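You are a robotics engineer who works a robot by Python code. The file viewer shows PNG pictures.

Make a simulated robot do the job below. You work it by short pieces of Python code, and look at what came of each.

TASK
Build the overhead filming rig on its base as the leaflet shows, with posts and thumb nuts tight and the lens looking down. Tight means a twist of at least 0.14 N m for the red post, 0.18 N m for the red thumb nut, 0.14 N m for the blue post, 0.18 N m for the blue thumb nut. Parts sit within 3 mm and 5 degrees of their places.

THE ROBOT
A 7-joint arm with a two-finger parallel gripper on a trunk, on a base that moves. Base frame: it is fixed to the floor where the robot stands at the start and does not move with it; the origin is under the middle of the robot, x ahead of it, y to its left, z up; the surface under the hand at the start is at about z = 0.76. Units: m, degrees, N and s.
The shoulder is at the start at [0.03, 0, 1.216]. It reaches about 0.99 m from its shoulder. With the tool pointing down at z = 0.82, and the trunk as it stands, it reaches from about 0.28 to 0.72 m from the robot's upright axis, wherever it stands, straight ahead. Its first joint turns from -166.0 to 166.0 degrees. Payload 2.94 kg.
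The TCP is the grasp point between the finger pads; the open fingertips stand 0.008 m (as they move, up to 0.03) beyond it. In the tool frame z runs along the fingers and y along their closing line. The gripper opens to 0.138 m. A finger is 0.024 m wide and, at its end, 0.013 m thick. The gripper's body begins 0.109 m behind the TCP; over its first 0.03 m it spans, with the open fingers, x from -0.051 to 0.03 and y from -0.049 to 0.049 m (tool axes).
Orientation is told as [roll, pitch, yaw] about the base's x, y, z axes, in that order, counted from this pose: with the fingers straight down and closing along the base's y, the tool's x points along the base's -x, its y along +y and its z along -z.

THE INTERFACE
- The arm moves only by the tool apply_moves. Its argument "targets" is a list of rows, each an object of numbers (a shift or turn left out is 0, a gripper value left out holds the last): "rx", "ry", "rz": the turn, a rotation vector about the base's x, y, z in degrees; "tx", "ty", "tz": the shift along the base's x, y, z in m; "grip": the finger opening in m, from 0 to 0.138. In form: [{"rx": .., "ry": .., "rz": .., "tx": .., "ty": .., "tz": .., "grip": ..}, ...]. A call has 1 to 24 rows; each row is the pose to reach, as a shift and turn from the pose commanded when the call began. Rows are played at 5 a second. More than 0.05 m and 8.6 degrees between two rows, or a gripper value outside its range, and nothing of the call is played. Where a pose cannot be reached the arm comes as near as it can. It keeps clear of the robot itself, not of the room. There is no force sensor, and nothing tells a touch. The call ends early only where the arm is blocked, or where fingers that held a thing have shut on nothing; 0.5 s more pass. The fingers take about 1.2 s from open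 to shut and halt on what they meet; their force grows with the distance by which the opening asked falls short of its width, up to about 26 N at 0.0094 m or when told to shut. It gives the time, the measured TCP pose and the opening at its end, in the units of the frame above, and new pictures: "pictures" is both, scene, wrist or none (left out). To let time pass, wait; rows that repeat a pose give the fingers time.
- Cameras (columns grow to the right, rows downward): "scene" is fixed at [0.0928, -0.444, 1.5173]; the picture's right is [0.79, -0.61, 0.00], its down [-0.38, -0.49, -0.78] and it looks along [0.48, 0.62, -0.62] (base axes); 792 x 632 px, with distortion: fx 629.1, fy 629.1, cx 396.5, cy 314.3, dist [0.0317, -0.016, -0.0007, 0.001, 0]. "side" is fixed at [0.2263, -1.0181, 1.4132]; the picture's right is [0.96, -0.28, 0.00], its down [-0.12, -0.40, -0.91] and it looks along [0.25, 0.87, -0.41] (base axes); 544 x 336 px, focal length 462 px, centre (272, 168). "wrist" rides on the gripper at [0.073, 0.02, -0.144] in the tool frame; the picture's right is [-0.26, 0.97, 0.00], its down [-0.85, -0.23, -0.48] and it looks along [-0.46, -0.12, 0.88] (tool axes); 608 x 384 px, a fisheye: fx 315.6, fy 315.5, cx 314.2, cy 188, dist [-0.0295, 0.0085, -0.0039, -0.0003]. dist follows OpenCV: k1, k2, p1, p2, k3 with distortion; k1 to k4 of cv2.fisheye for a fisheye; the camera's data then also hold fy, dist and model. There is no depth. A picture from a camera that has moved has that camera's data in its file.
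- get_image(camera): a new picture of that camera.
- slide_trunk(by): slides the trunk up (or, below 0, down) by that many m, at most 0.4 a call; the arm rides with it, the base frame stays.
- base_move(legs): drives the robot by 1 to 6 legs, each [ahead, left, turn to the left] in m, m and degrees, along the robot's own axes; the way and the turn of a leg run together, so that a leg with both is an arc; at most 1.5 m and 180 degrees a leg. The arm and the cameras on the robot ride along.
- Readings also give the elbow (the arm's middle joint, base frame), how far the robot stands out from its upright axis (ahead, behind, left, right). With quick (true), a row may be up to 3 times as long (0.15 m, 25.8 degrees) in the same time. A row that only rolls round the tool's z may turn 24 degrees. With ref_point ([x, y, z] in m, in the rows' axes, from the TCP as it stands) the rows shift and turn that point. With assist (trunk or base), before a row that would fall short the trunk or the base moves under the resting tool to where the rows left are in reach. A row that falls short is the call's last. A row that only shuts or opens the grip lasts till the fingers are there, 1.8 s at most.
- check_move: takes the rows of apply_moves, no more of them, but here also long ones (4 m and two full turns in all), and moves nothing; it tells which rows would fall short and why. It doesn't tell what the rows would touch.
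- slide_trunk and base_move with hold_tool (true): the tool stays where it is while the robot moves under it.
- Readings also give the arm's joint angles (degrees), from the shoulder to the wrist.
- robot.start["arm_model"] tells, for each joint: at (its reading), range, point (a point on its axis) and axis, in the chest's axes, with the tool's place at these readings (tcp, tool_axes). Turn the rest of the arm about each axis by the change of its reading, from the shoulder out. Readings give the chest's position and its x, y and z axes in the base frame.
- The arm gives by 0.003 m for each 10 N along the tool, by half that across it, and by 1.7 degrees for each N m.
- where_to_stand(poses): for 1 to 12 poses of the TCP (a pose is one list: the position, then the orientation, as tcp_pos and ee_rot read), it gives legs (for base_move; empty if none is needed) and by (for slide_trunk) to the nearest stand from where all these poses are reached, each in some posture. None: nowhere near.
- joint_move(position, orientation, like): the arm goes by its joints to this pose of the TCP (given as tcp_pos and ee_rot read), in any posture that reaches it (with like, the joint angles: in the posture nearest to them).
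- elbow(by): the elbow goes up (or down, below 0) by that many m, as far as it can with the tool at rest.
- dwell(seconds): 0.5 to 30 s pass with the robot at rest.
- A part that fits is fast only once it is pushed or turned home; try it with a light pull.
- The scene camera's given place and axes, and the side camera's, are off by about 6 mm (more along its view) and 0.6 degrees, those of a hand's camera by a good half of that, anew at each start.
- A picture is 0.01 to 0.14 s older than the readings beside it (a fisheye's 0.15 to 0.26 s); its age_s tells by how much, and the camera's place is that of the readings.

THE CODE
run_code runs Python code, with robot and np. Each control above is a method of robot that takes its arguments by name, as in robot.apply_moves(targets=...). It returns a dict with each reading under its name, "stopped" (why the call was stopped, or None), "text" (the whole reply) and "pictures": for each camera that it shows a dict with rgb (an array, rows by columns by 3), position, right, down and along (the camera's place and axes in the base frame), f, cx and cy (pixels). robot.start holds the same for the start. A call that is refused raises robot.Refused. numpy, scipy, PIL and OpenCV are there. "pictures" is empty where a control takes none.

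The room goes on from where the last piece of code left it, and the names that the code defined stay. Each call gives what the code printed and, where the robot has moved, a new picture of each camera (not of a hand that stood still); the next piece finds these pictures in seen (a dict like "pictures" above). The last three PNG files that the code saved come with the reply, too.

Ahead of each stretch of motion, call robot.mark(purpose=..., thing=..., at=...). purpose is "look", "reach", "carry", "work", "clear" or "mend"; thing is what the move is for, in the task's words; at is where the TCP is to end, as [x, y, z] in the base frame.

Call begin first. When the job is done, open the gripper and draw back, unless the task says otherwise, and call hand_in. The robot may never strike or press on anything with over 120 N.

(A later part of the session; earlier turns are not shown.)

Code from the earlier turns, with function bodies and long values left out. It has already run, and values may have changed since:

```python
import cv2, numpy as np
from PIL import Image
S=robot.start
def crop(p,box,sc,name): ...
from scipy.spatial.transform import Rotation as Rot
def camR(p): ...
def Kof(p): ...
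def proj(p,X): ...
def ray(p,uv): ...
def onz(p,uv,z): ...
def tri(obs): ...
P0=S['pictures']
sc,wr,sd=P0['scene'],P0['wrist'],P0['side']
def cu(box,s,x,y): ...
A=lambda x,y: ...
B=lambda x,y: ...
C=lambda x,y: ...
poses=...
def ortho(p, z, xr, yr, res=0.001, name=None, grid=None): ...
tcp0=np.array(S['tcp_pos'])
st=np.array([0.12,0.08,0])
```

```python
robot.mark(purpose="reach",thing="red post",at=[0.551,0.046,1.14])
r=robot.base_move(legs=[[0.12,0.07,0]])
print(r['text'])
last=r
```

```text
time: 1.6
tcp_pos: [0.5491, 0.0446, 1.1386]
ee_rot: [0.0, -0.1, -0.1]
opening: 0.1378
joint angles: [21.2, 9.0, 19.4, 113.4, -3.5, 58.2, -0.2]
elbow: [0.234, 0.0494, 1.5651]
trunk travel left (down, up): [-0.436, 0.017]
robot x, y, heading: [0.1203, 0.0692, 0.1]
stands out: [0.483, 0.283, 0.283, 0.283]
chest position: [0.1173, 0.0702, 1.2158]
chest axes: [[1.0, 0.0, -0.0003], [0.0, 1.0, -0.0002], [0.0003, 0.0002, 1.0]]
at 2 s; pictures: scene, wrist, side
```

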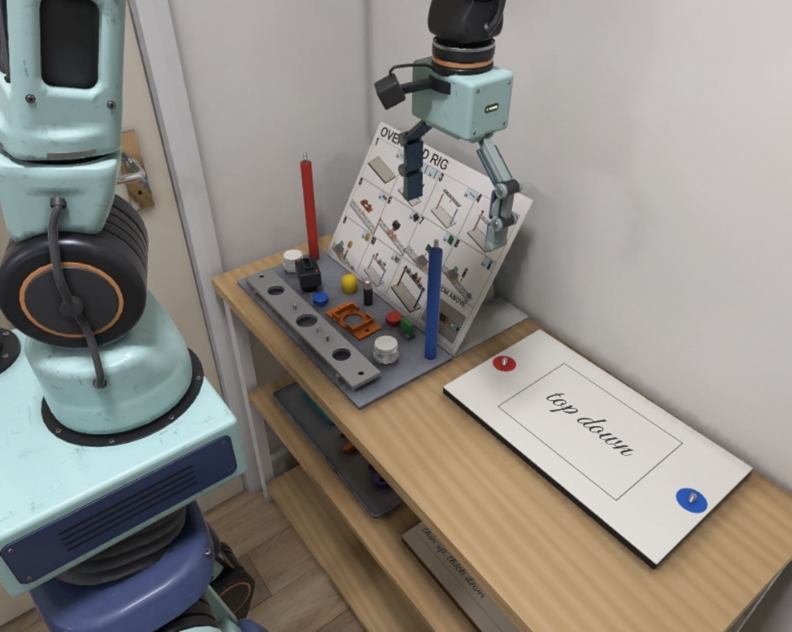

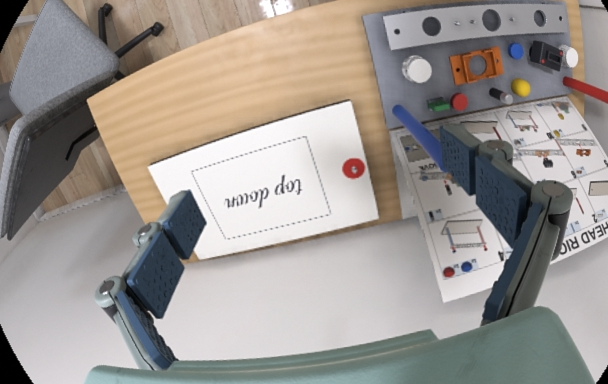

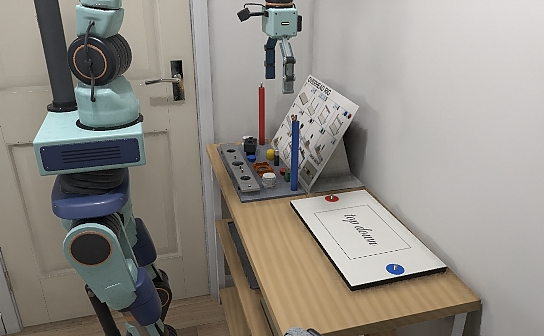

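```python
R0=np.diag([-1.,1,-1])
def RR(yaw=0,pitch=0,roll=0):  # base-frame rotation from the home pose
    return Rot.from_euler('xyz',[roll,pitch,yaw],degrees=True).as_matrix()
def toolR(r): return Rot.from_euler('xyz',r['ee_rot'],degrees=True).as_matrix()@R0
LOG=[]
def snap(tag,cams=('wrist',),r=None):
    r=r or last
    e=dict(tag=tag,tcp=np.array(r['tcp_pos']),rot=np.array(r['ee_rot']),opening=r['opening'],q=np.array(r['joint angles']),chest=np.array(r['chest position']),chestax=np.array(r['chest axes']),cmd=(cp.copy(),cR.copy()))
    for c in cams: e[c]=robot.get_image(camera=c)['pictures'][c]
    LOG.append(e); return e
cp=np.array([0.4318,-0.0244,1.1388]);cR=np.eye(3)
LOG.append(dict(tag='start',tcp=np.array(S['tcp_pos']),rot=np.array(S['ee_rot']),opening=S['opening'],q=np.array(S['joint angles']),chest=np.array(S['chest position']),chestax=np.array(S['chest axes']),cmd=(cp.copy(),cR.copy()),**P0))
cp=np.array([0.5491,0.0452,1.1387])
g=robot.get_image(camera='wrist');print(g['text'],g.keys())
e=snap('stand',('wrist','scene','side'))
for e in LOG:
    Rt=Rot.from_euler('xyz',e['rot'],degrees=True).as_matrix()@R0
    print(Rt.T@(e['wrist']['position']-e['tcp']));print((Rt.T@camR(e['wrist'])).T)
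CAMt=Rt.T@(e['wrist']['position']-e['tcp']);CAMR=Rt.T@camR(e['wrist'])
def virt(pos,R):
    Rt=R@R0; p=dict(wr); M=Rt@CAMR
    p.update(position=pos+Rt@CAMt,right=M[:,0],down=M[:,1],along=M[:,2]); return p
LB=np.array([0.676,0.555,0.765]);LU=np.array([0.145,0,0.265]);LR=np.array([0,-0.41,0])
ims=[]
for pos,pit in [((0.60,0.35,0.99),30),((0.62,0.35,1.0),35),((0.60,0.35,1.02),25),((0.62,0.35,0.98),45)]:
    R=RR(pitch=-pit)@RR(yaw=15.2); v=virt(np.array(pos),R); im=wr['rgb'].copy()
    for a in np.linspace(0,1,5):
        cv2.polylines(im,[proj(v,[LB+a*LR+t*LU for t in np.linspace(0,1,20)]).astype(np.int32)],False,(255,0,0))
    for a in (0,0.3,0.6,0.9):
        cv2.polylines(im,[proj(v,[LB+t*LR+a*LU for t in np.linspace(0,1,20)]).astype(np.int32)],False,(255,0,0))
    ims.append(im)
Image.fromarray(np.vstack([np.hstack(ims[:2]),np.hstack(ims[2:])])).save('a.png')
def leaf(p,name,res=0.0003,ur=(0,1),vr=(0,1)):
    us=np.arange(ur[0],ur[1],res/0.41);vs=np.arange(vr[1],vr[0],-res/0.30)
    V,U=np.meshgrid(vs,us,indexing='ij')
    uv=proj(p,LB+U.reshape(-1,1)*LR+V.reshape(-1,1)*LU).reshape(U.shape+(2,)).astype(np.float32)
    Image.fromarray(cv2.remap(p['rgb'],uv[...,0],uv[...,1],cv2.INTER_LANCZOS4)).save(name)
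leaf(LOG[1]['scene'],'b.png')
```

```text
taken dict_keys(['stopped', 'text', 'taken', 'pictures'])
[ 0.0718  0.0176 -0.1441]
[[-0.2609  0.9654  0.0008]
 [-0.8493 -0.2292 -0.4756]
 [-0.4589 -0.1248  0.8797]]
[ 0.0706  0.0186 -0.1444]
[[-0.2597  0.9657  0.0002]
 [-0.8508 -0.2287 -0.4731]
 [-0.4568 -0.123   0.881 ]]
at 2 s; pictures: a.png, b.png
```

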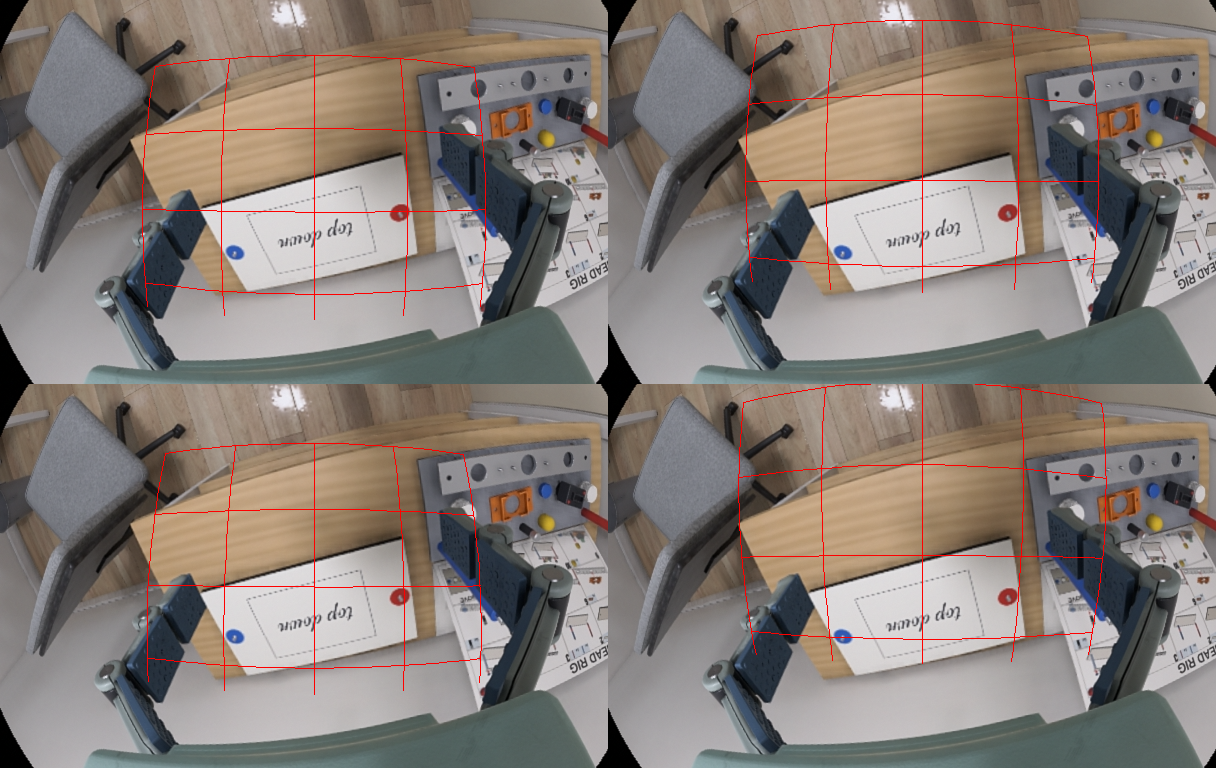

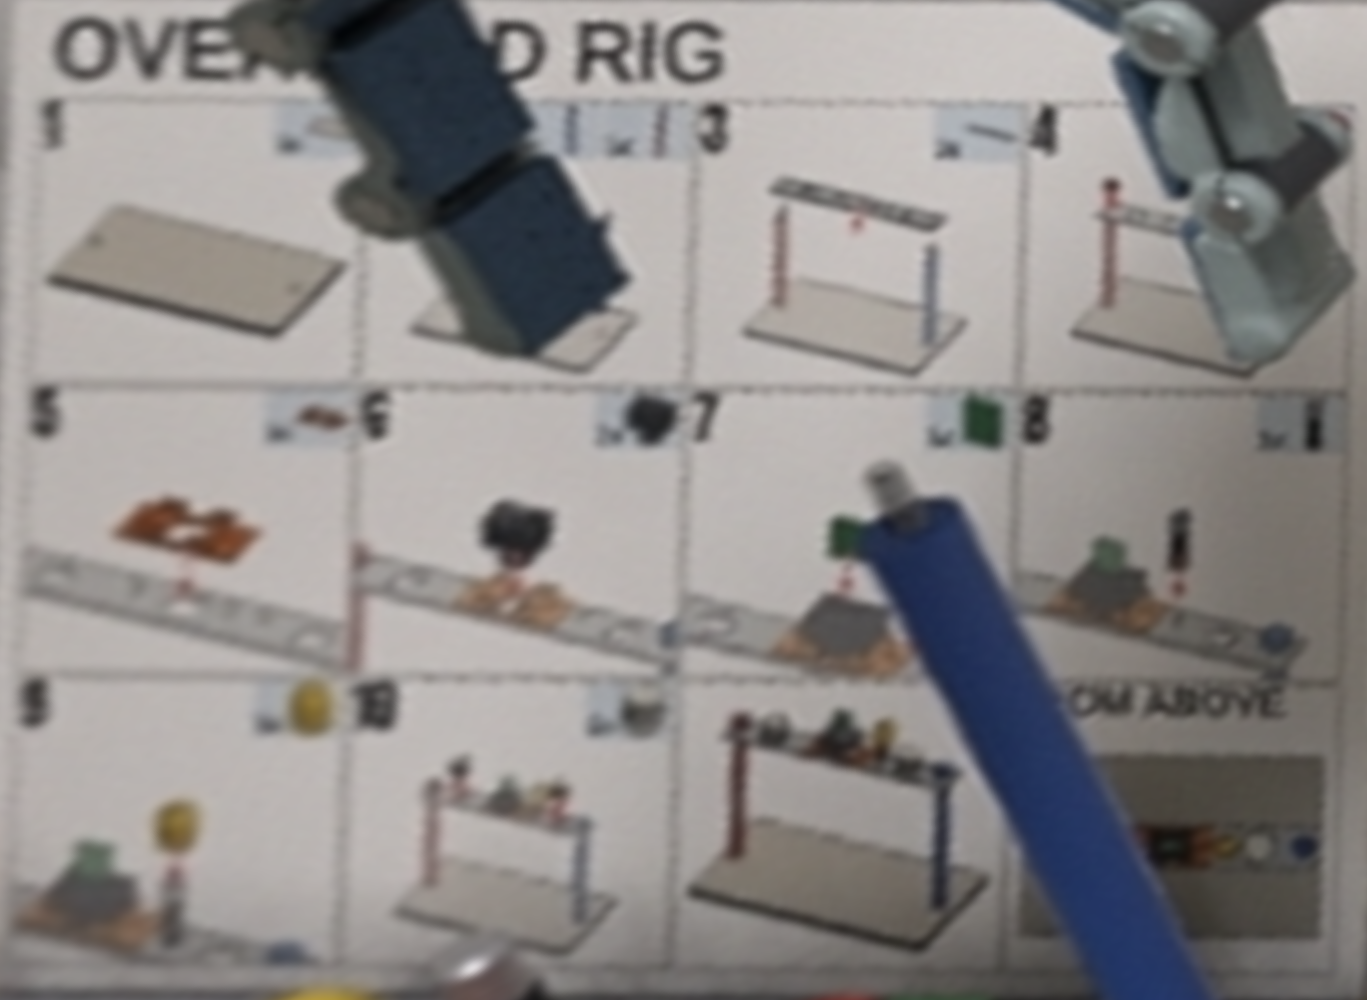

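```python
from scipy.spatial.transform import Slerp
from scipy.ndimage import gaussian_filter1d
cg=0.138
def mkrows(poses):
    rows=[]
    for P,R,g in poses:
        rv=Rot.from_matrix(R@cR.T).as_rotvec(degrees=True); d=np.array(P)-cp
        row=dict(tx=float(d[0]),ty=float(d[1]),tz=float(d[2]),rx=float(rv[0]),ry=float(rv[1]),rz=float(rv[2]))
        if g is not None: row['grip']=float(g)
        rows.append(row)
    return rows
def play(poses,tag=None,quiet=False):
    global cp,cR,cg,last
    for i in range(0,len(poses),24):
        ch=poses[i:i+24]
        r=robot.apply_moves(targets=mkrows(ch)); last=r
        cp=np.array(ch[-1][0],float);cR=ch[-1][1]
        for _,_,g in ch:
            if g is not None: cg=g
        if r['stopped']:
            print('STOPPED',r['text']); snap('stopped'); raise RuntimeError('stopped')
    e=snap(tag or '')
    if not quiet: status(e)
    return e
def campose(e):
    Rt=camR(e['wrist'])@CAMR.T; return e['wrist']['position']-Rt@CAMt, Rt@R0
def status(e):
    P,R=campose(e);c,cr=e['cmd']
    print('#%d'%([id(x) for x in LOG].index(id(e))),e['tag'],'cmd',c,'err(cam)mm',((P-c)*1e3).round(1),'deg',Rot.from_matrix(R@cr.T).as_rotvec(degrees=True).round(2),'err(read)',((e['tcp']-c)*1e3).round(1),'open',e['opening'],'q',e['q'])
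def path(wps,v=0.04,w=7.0,smooth=0.03,nmin=2):
    # wps: list of (pos,R,grip); flowing path from the commanded pose, eased at both ends
    Ps=[cp]+[np.array(x[0],float) for x in wps];Rs=[cR]+[x[1] for x in wps];Gs=[cg]
    for x in wps: Gs.append(Gs[-1] if len(x)<3 or x[2] is None else x[2])
    L=[max(np.linalg.norm(Ps[i+1]-Ps[i])/v,np.degrees(Rot.from_matrix(Rs[i+1]@Rs[i].T).magnitude())/w,1e-3) for i in range(len(wps))]
    T=np.r_[0,np.cumsum(L)];N=2000;t=np.linspace(0,T[-1],N)
    X=np.stack([np.interp(t,T,[p[k] for p in Ps]) for k in range(3)],1)
    if len(wps)>1 and smooth:
        sg=min(smooth/v/T[-1]*N,N/5); ext=np.vstack([2*X[0]-X[:0:-1],X,2*X[-1]-X[-2::-1]]);X=gaussian_filter1d(ext,sg,axis=0)[N-1:2*N-1]
    n=max(int(np.ceil(T[-1]+1.5)),nmin)
    sp=np.minimum(1,np.minimum(np.arange(1,n+1),np.arange(n,0,-1))/2.3);s=np.cumsum(sp)/sp.sum()*T[-1];s[-1]=T[-1]
    sl=Slerp(T,Rot.from_matrix(Rs));out=[];gl=cg
    for k,si in enumerate(s):
        g=np.interp(si,T,Gs)
        if abs(g-gl)>=0.004 or (k==n-1 and abs(g-gl)>1e-6): gl=g
        else: g=None
        out.append((np.array([np.interp(si,t,X[:,j]) for j in range(3)]),sl(si).as_matrix(),g))
    out[-1]=(Ps[-1],Rs[-1],out[-1][2])
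    return out
# camera mount from the start picture and the arm model's exact tool pose
Rt=R0;CAMt=Rt.T@(wr['position']-np.array([0.4318,-0.0244,1.1388]));CAMR=Rt.T@camR(wr)
print(CAMt,campose(LOG[1]))
cp=campose(LOG[1])[0].copy();LOG[1]['cmd']=(cp.copy(),cR.copy())
Rl=RR(pitch=-35)@RR(yaw=15)
ps=path([((0.57,0.30,1.10),RR(pitch=-22)@RR(yaw=10)),((0.65,0.33,0.97),Rl)])
print(len(ps),robot.check_move(targets=mkrows(ps))['text'])
robot.mark(purpose="look",thing="leaflet",at=[0.65,0.33,0.97])
e=play(ps,'leaflet')
leaf(e['wrist'],'b.png')
```

```text
[ 0.0728  0.0181 -0.1448] (array([0.5507, 0.0455, 1.1379]), array([[ 1.    , -0.0013,  0.0026],
       [ 0.0013,  1.    , -0.0013],
       [-0.0026,  0.0013,  1.    ]]))
12 every row is in reach
#2 leaflet cmd [0.65 0.33 0.97] err(cam)mm [-1.3 -0.3  0.8] deg [ 0.05  0.11 -0.04] err(read) [-0.8 -2.8  0.1] open 0.1378 q [-34.1  35.9   3.3 116.6 -95.   21.9 111. ]
at 5 s; pictures: scene, wrist, side, b.png
```

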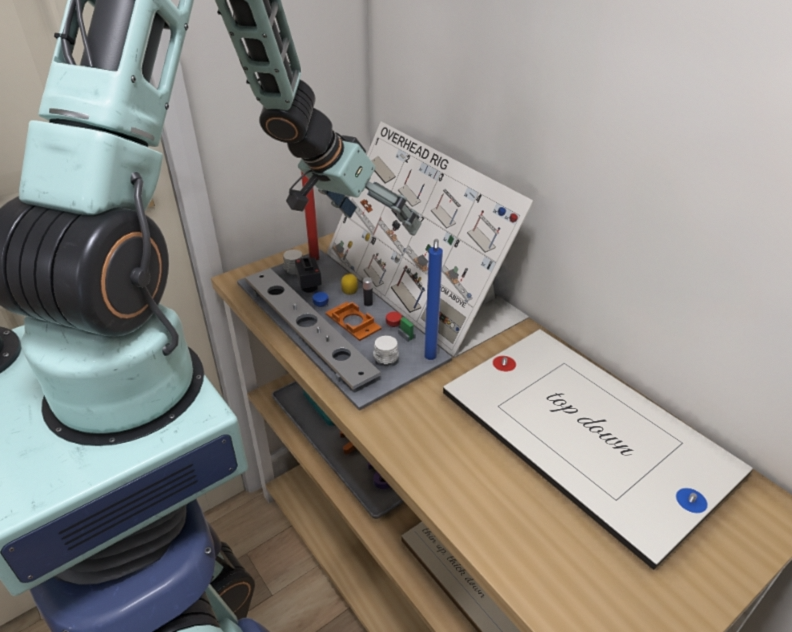

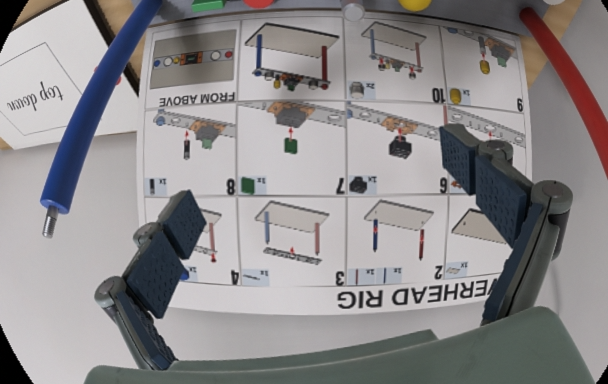

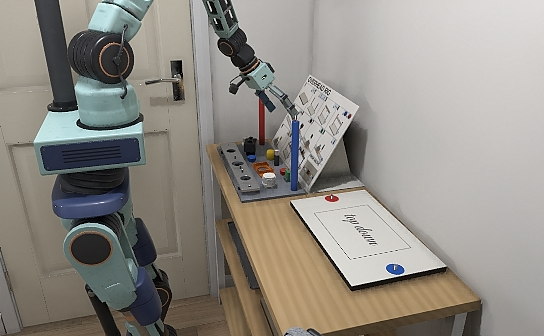

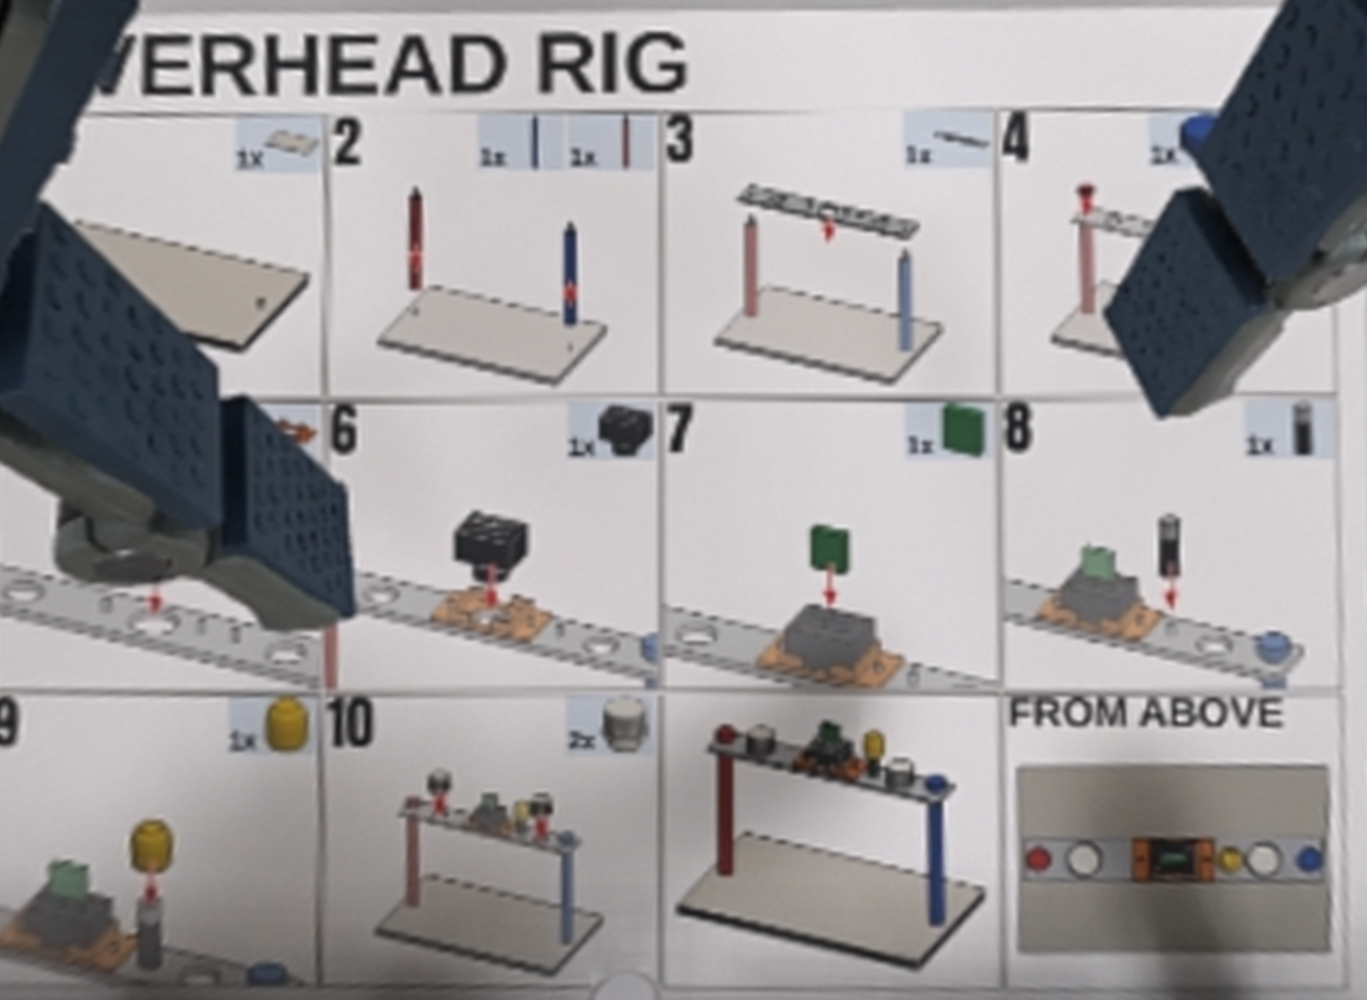

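```python
e=LOG[2];e['scene']=seen['scene'];e['side']=seen['side']
g=robot.get_image(camera='wrist')['pictures']['wrist'];print(g['position'],e['wrist']['position'],np.abs(g['rgb'].astype(int)-e['wrist']['rgb']).mean())
def gam(p,g=0.6):
    q=dict(p);q['rgb']=((p['rgb']/255.)**g*255).astype(np.uint8);return q
leaf(gam(g),'a.png',0.00014,(0.47,1),(0,0.32))
leaf(gam(g),'b.png',0.00017,(0.22,0.9),(0.3,0.62))
leaf(gam(g),'c.png',0.00014,(0,0.5),(0,0.47))
```

```text
[0.5043 0.3284 1.0467] [0.5043 0.3284 1.0467] 1.683138306377924
at 5 s; pictures: a.png, b.png, c.png
```

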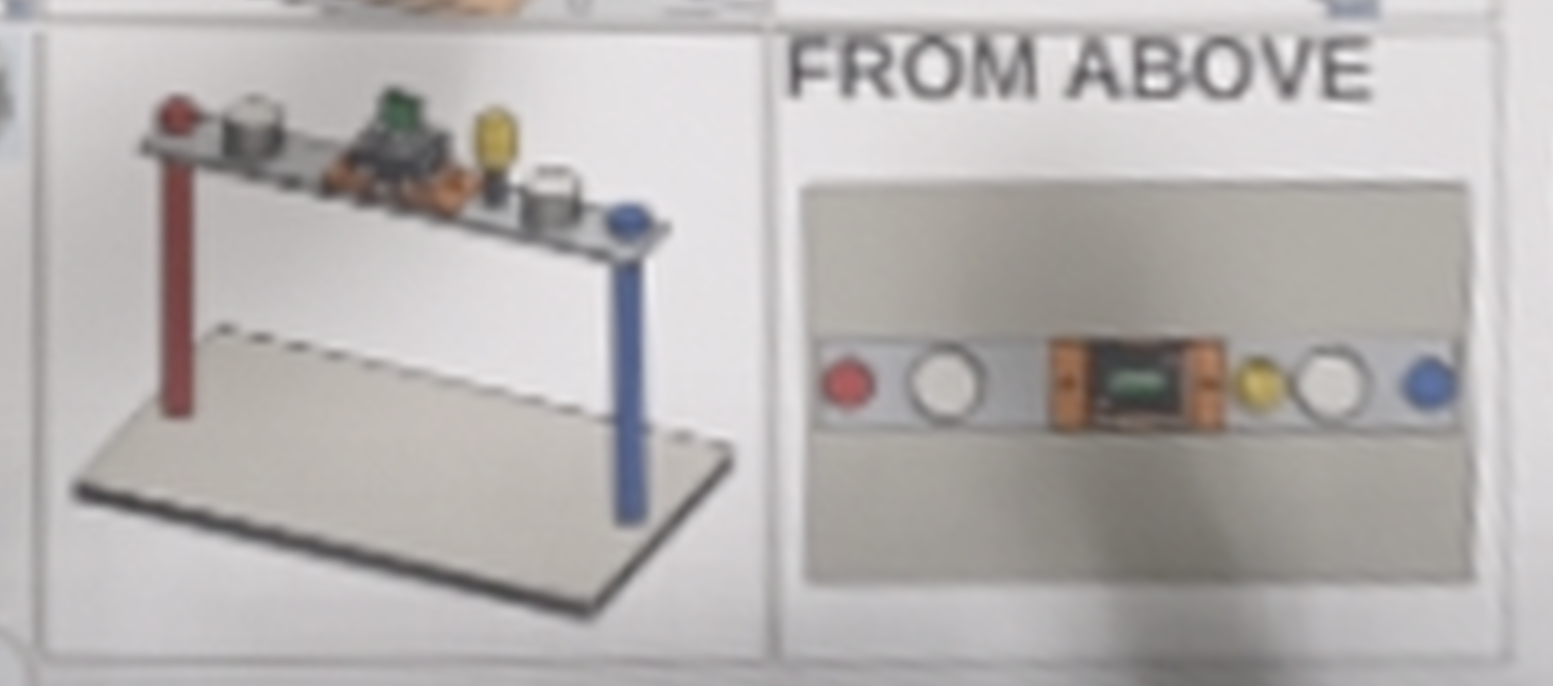

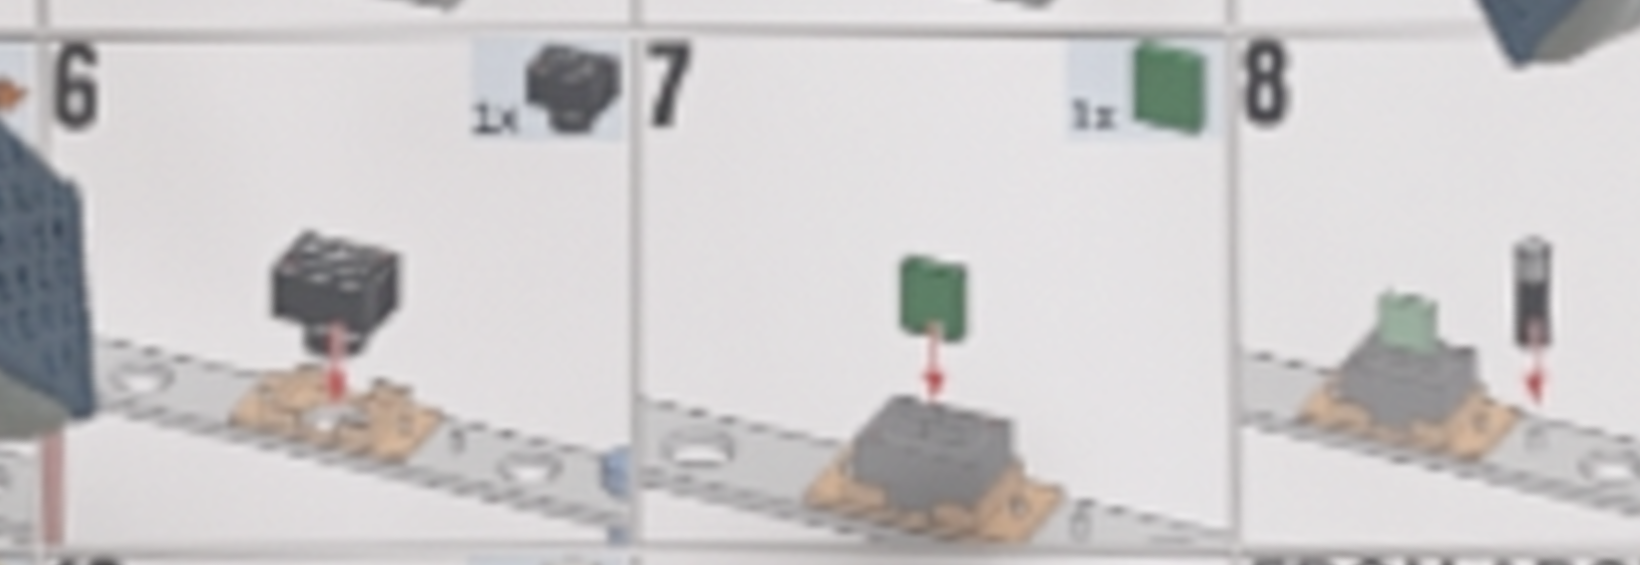

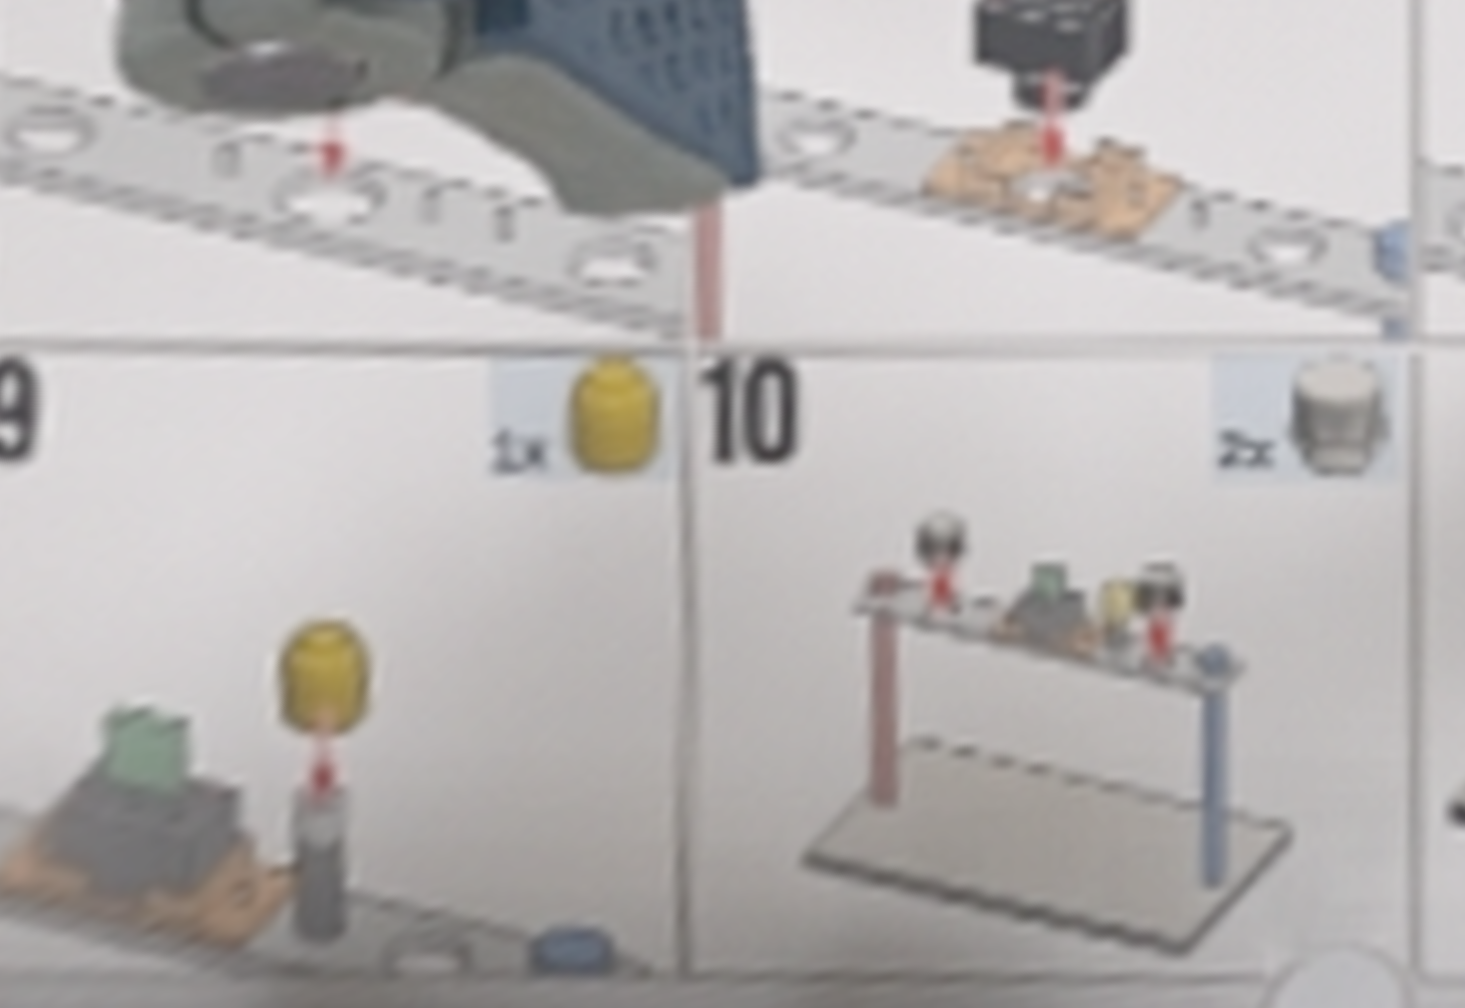

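```python
def avgpic(cam,n=4):
    ps=[robot.get_image(camera=cam)['pictures'][cam] for _ in range(n)]
    p=dict(ps[-1]);p['rgb']=np.mean([q['rgb'] for q in ps],0).round().astype(np.uint8);return p
def zoom(p,box,s,name=None,pts=None,lines=None,g=1.0,ticks=True):
    im=p['rgb'];x0,y0,x1,y1=[int(round(v)) for v in box]
    x0=max(x0,0);y0=max(y0,0);x1=min(x1,im.shape[1]);y1=min(y1,im.shape[0])
    c=cv2.resize(im[y0:y1,x0:x1],None,fx=s,fy=s,interpolation=cv2.INTER_CUBIC)
    c=np.ascontiguousarray(((c/255.)**g*255).astype(np.uint8))
    tf=lambda uv:((np.atleast_2d(uv)-[x0,y0]+.5)*s-.5)
    if ticks:
        st=10 if s>=5 else 20
        for x in range(-(-x0//st)*st,x1,st):
            u=int(tf([x,0])[0,0]);cv2.line(c,(u,0),(u,6),(255,0,255));cv2.putText(c,str(x),(u-10,17),0,0.35,(255,0,255))
        for y in range(-(-y0//st)*st,y1,st):
            u=int(tf([0,y])[0,1]);cv2.line(c,(0,u),(6,u),(255,0,255));cv2.putText(c,str(y),(8,u+4),0,0.35,(255,0,255))
    if pts is not None:
        for q in tf(pts): cv2.circle(c,tuple((q*16).round().astype(int)),20,(0,255,0),-1,cv2.LINE_AA,4)
    for i,l in enumerate(lines or []): cv2.polylines(c,[(tf(l)*16).round().astype(np.int32)],False,[(0,255,0),(255,255,0),(0,255,255)][i%3],1,cv2.LINE_AA,4)
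    if name: Image.fromarray(c).save(name)
    return c
LOG[2]['wrist']=avgpic('wrist');LOG[2]['scene']=avgpic('scene');LOG[2]['side']=avgpic('side')
def toolcam(p,t=None,R=None):
    t=CAMt if t is None else t;R=CAMR if R is None else R
    q=dict(p);q.update(position=t,right=R[:,0],down=R[:,1],along=R[:,2]);return q
tc=toolcam(LOG[2]['wrist'])
ln=lambda s:proj(tc,[(0.012,s*.069,-0.02),(0.012,s*.069,0.008),(-0.012,s*.069,0.008),(-0.012,s*.069,-0.02)])
zoom(tc,(90,175,220,330),7,'a.png',lines=[ln(-1)],g=0.6);zoom(tc,(425,110,580,260),7,'b.png',lines=[ln(1)],g=0.6);
print(last['time'])
```

```text
5.0
at 5 s; pictures: a.png, b.png
```

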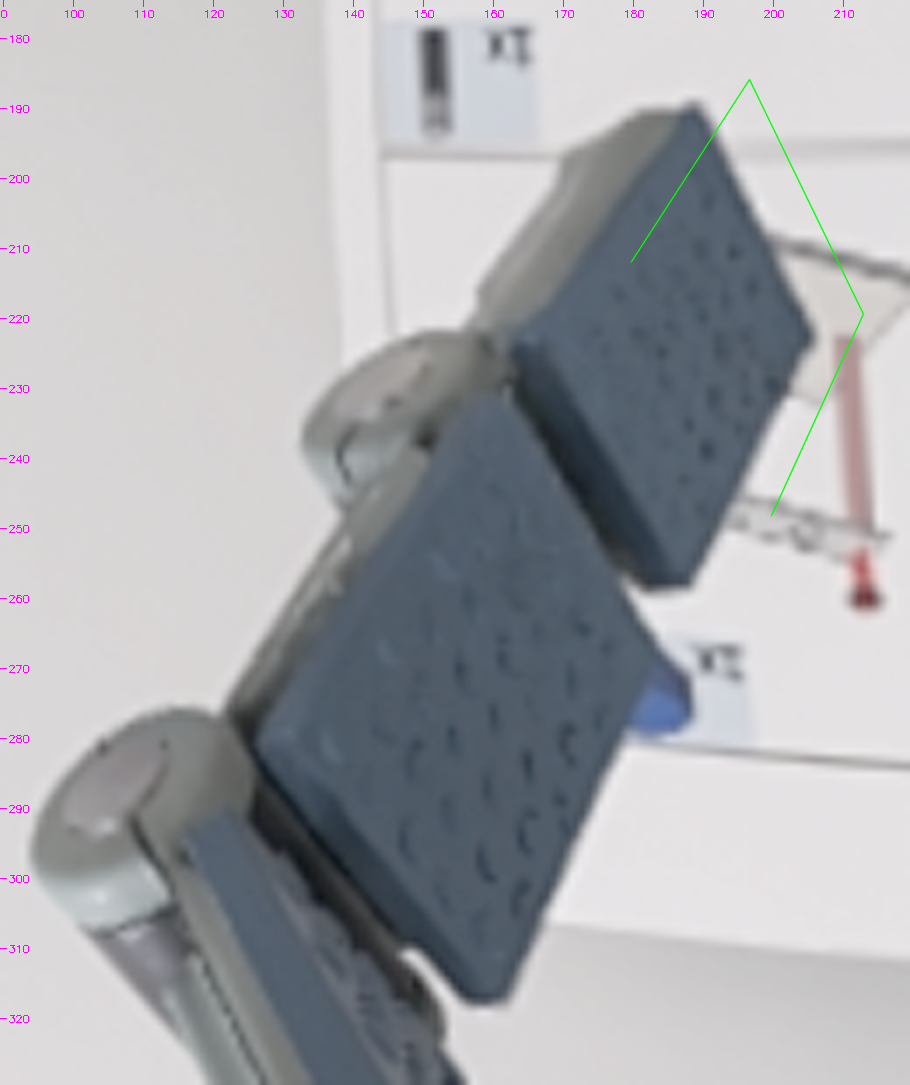

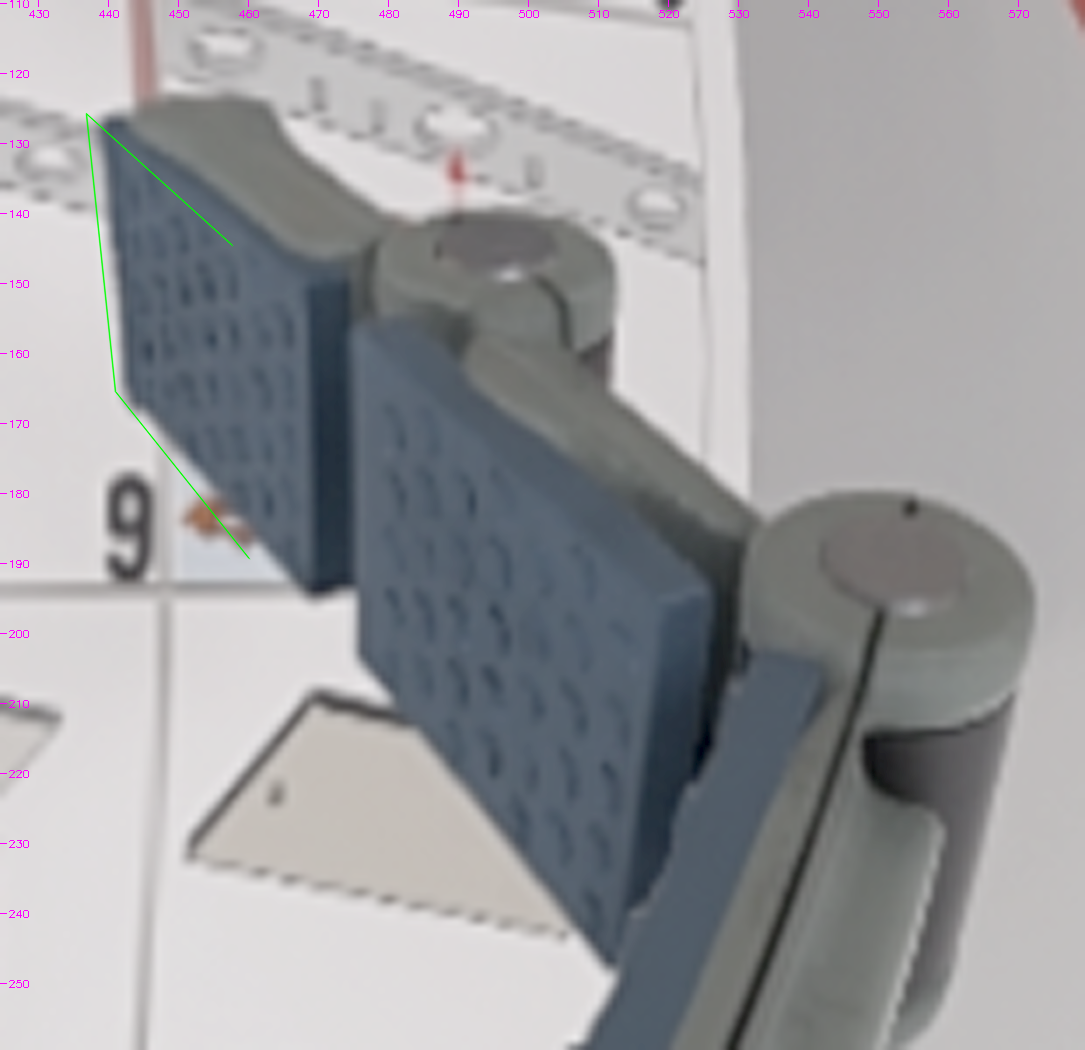

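```python
ps=path([((0.63,0.37,1.08),RR(pitch=-12)@RR(yaw=28),0.09),((0.636,0.54,1.07),RR(yaw=40),0.06)],smooth=0.02)
print(len(ps),robot.check_move(targets=mkrows(ps))['text'])
robot.mark(purpose="reach",thing="red post",at=[0.636,0.54,1.07])
def full(e):
    for c in ('wrist','scene','side'): e[c]=avgpic(c,3)
    return e
e=full(play(ps,'above red post'));status(e);print(last['text'])
```

```text
10 every row is in reach
#3 above red post cmd [0.636 0.54  1.07 ] err(cam)mm [-2.3  0.6  0.1] deg [-0.08  0.23  0.1 ] err(read) [-1.8  0.5  0.8] open 0.0601 q [-31.6  63.   38.2  40.9 -33.6  83.5  15.5]
#3 above red post cmd [0.636 0.54  1.07 ] err(cam)mm [-2.3  0.6  0.1] deg [-0.08  0.23  0.1 ] err(read) [-1.8  0.5  0.8] open 0.0601 q [-31.6  63.   38.2  40.9 -33.6  83.5  15.5]
time: 7.5
tcp_pos: [0.6342, 0.5405, 1.0708]
ee_rot: [0.1, 0.2, 39.9]
opening: 0.0601
joint angles: [-31.6, 63.0, 38.2, 40.9, -33.6, 83.5, 15.5]
elbow: [0.4199, 0.2604, 1.3553]
joints allow a turn about the tool's z of: [170.0, -190.0]
trunk travel left (down, up): [-0.436, 0.017]
robot x, y, heading: [0.1208, 0.0695, 0.1]
stands out: [0.57, 0.283, 0.527, 0.283]
chest position: [0.1176, 0.0704, 1.2156]
chest axes: [[1.0, 0.0, 0.0], [0.0, 1.0, 0.0], [0.0, 0.0, 1.0]]
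at 7 s; pictures: scene, wrist, side
```

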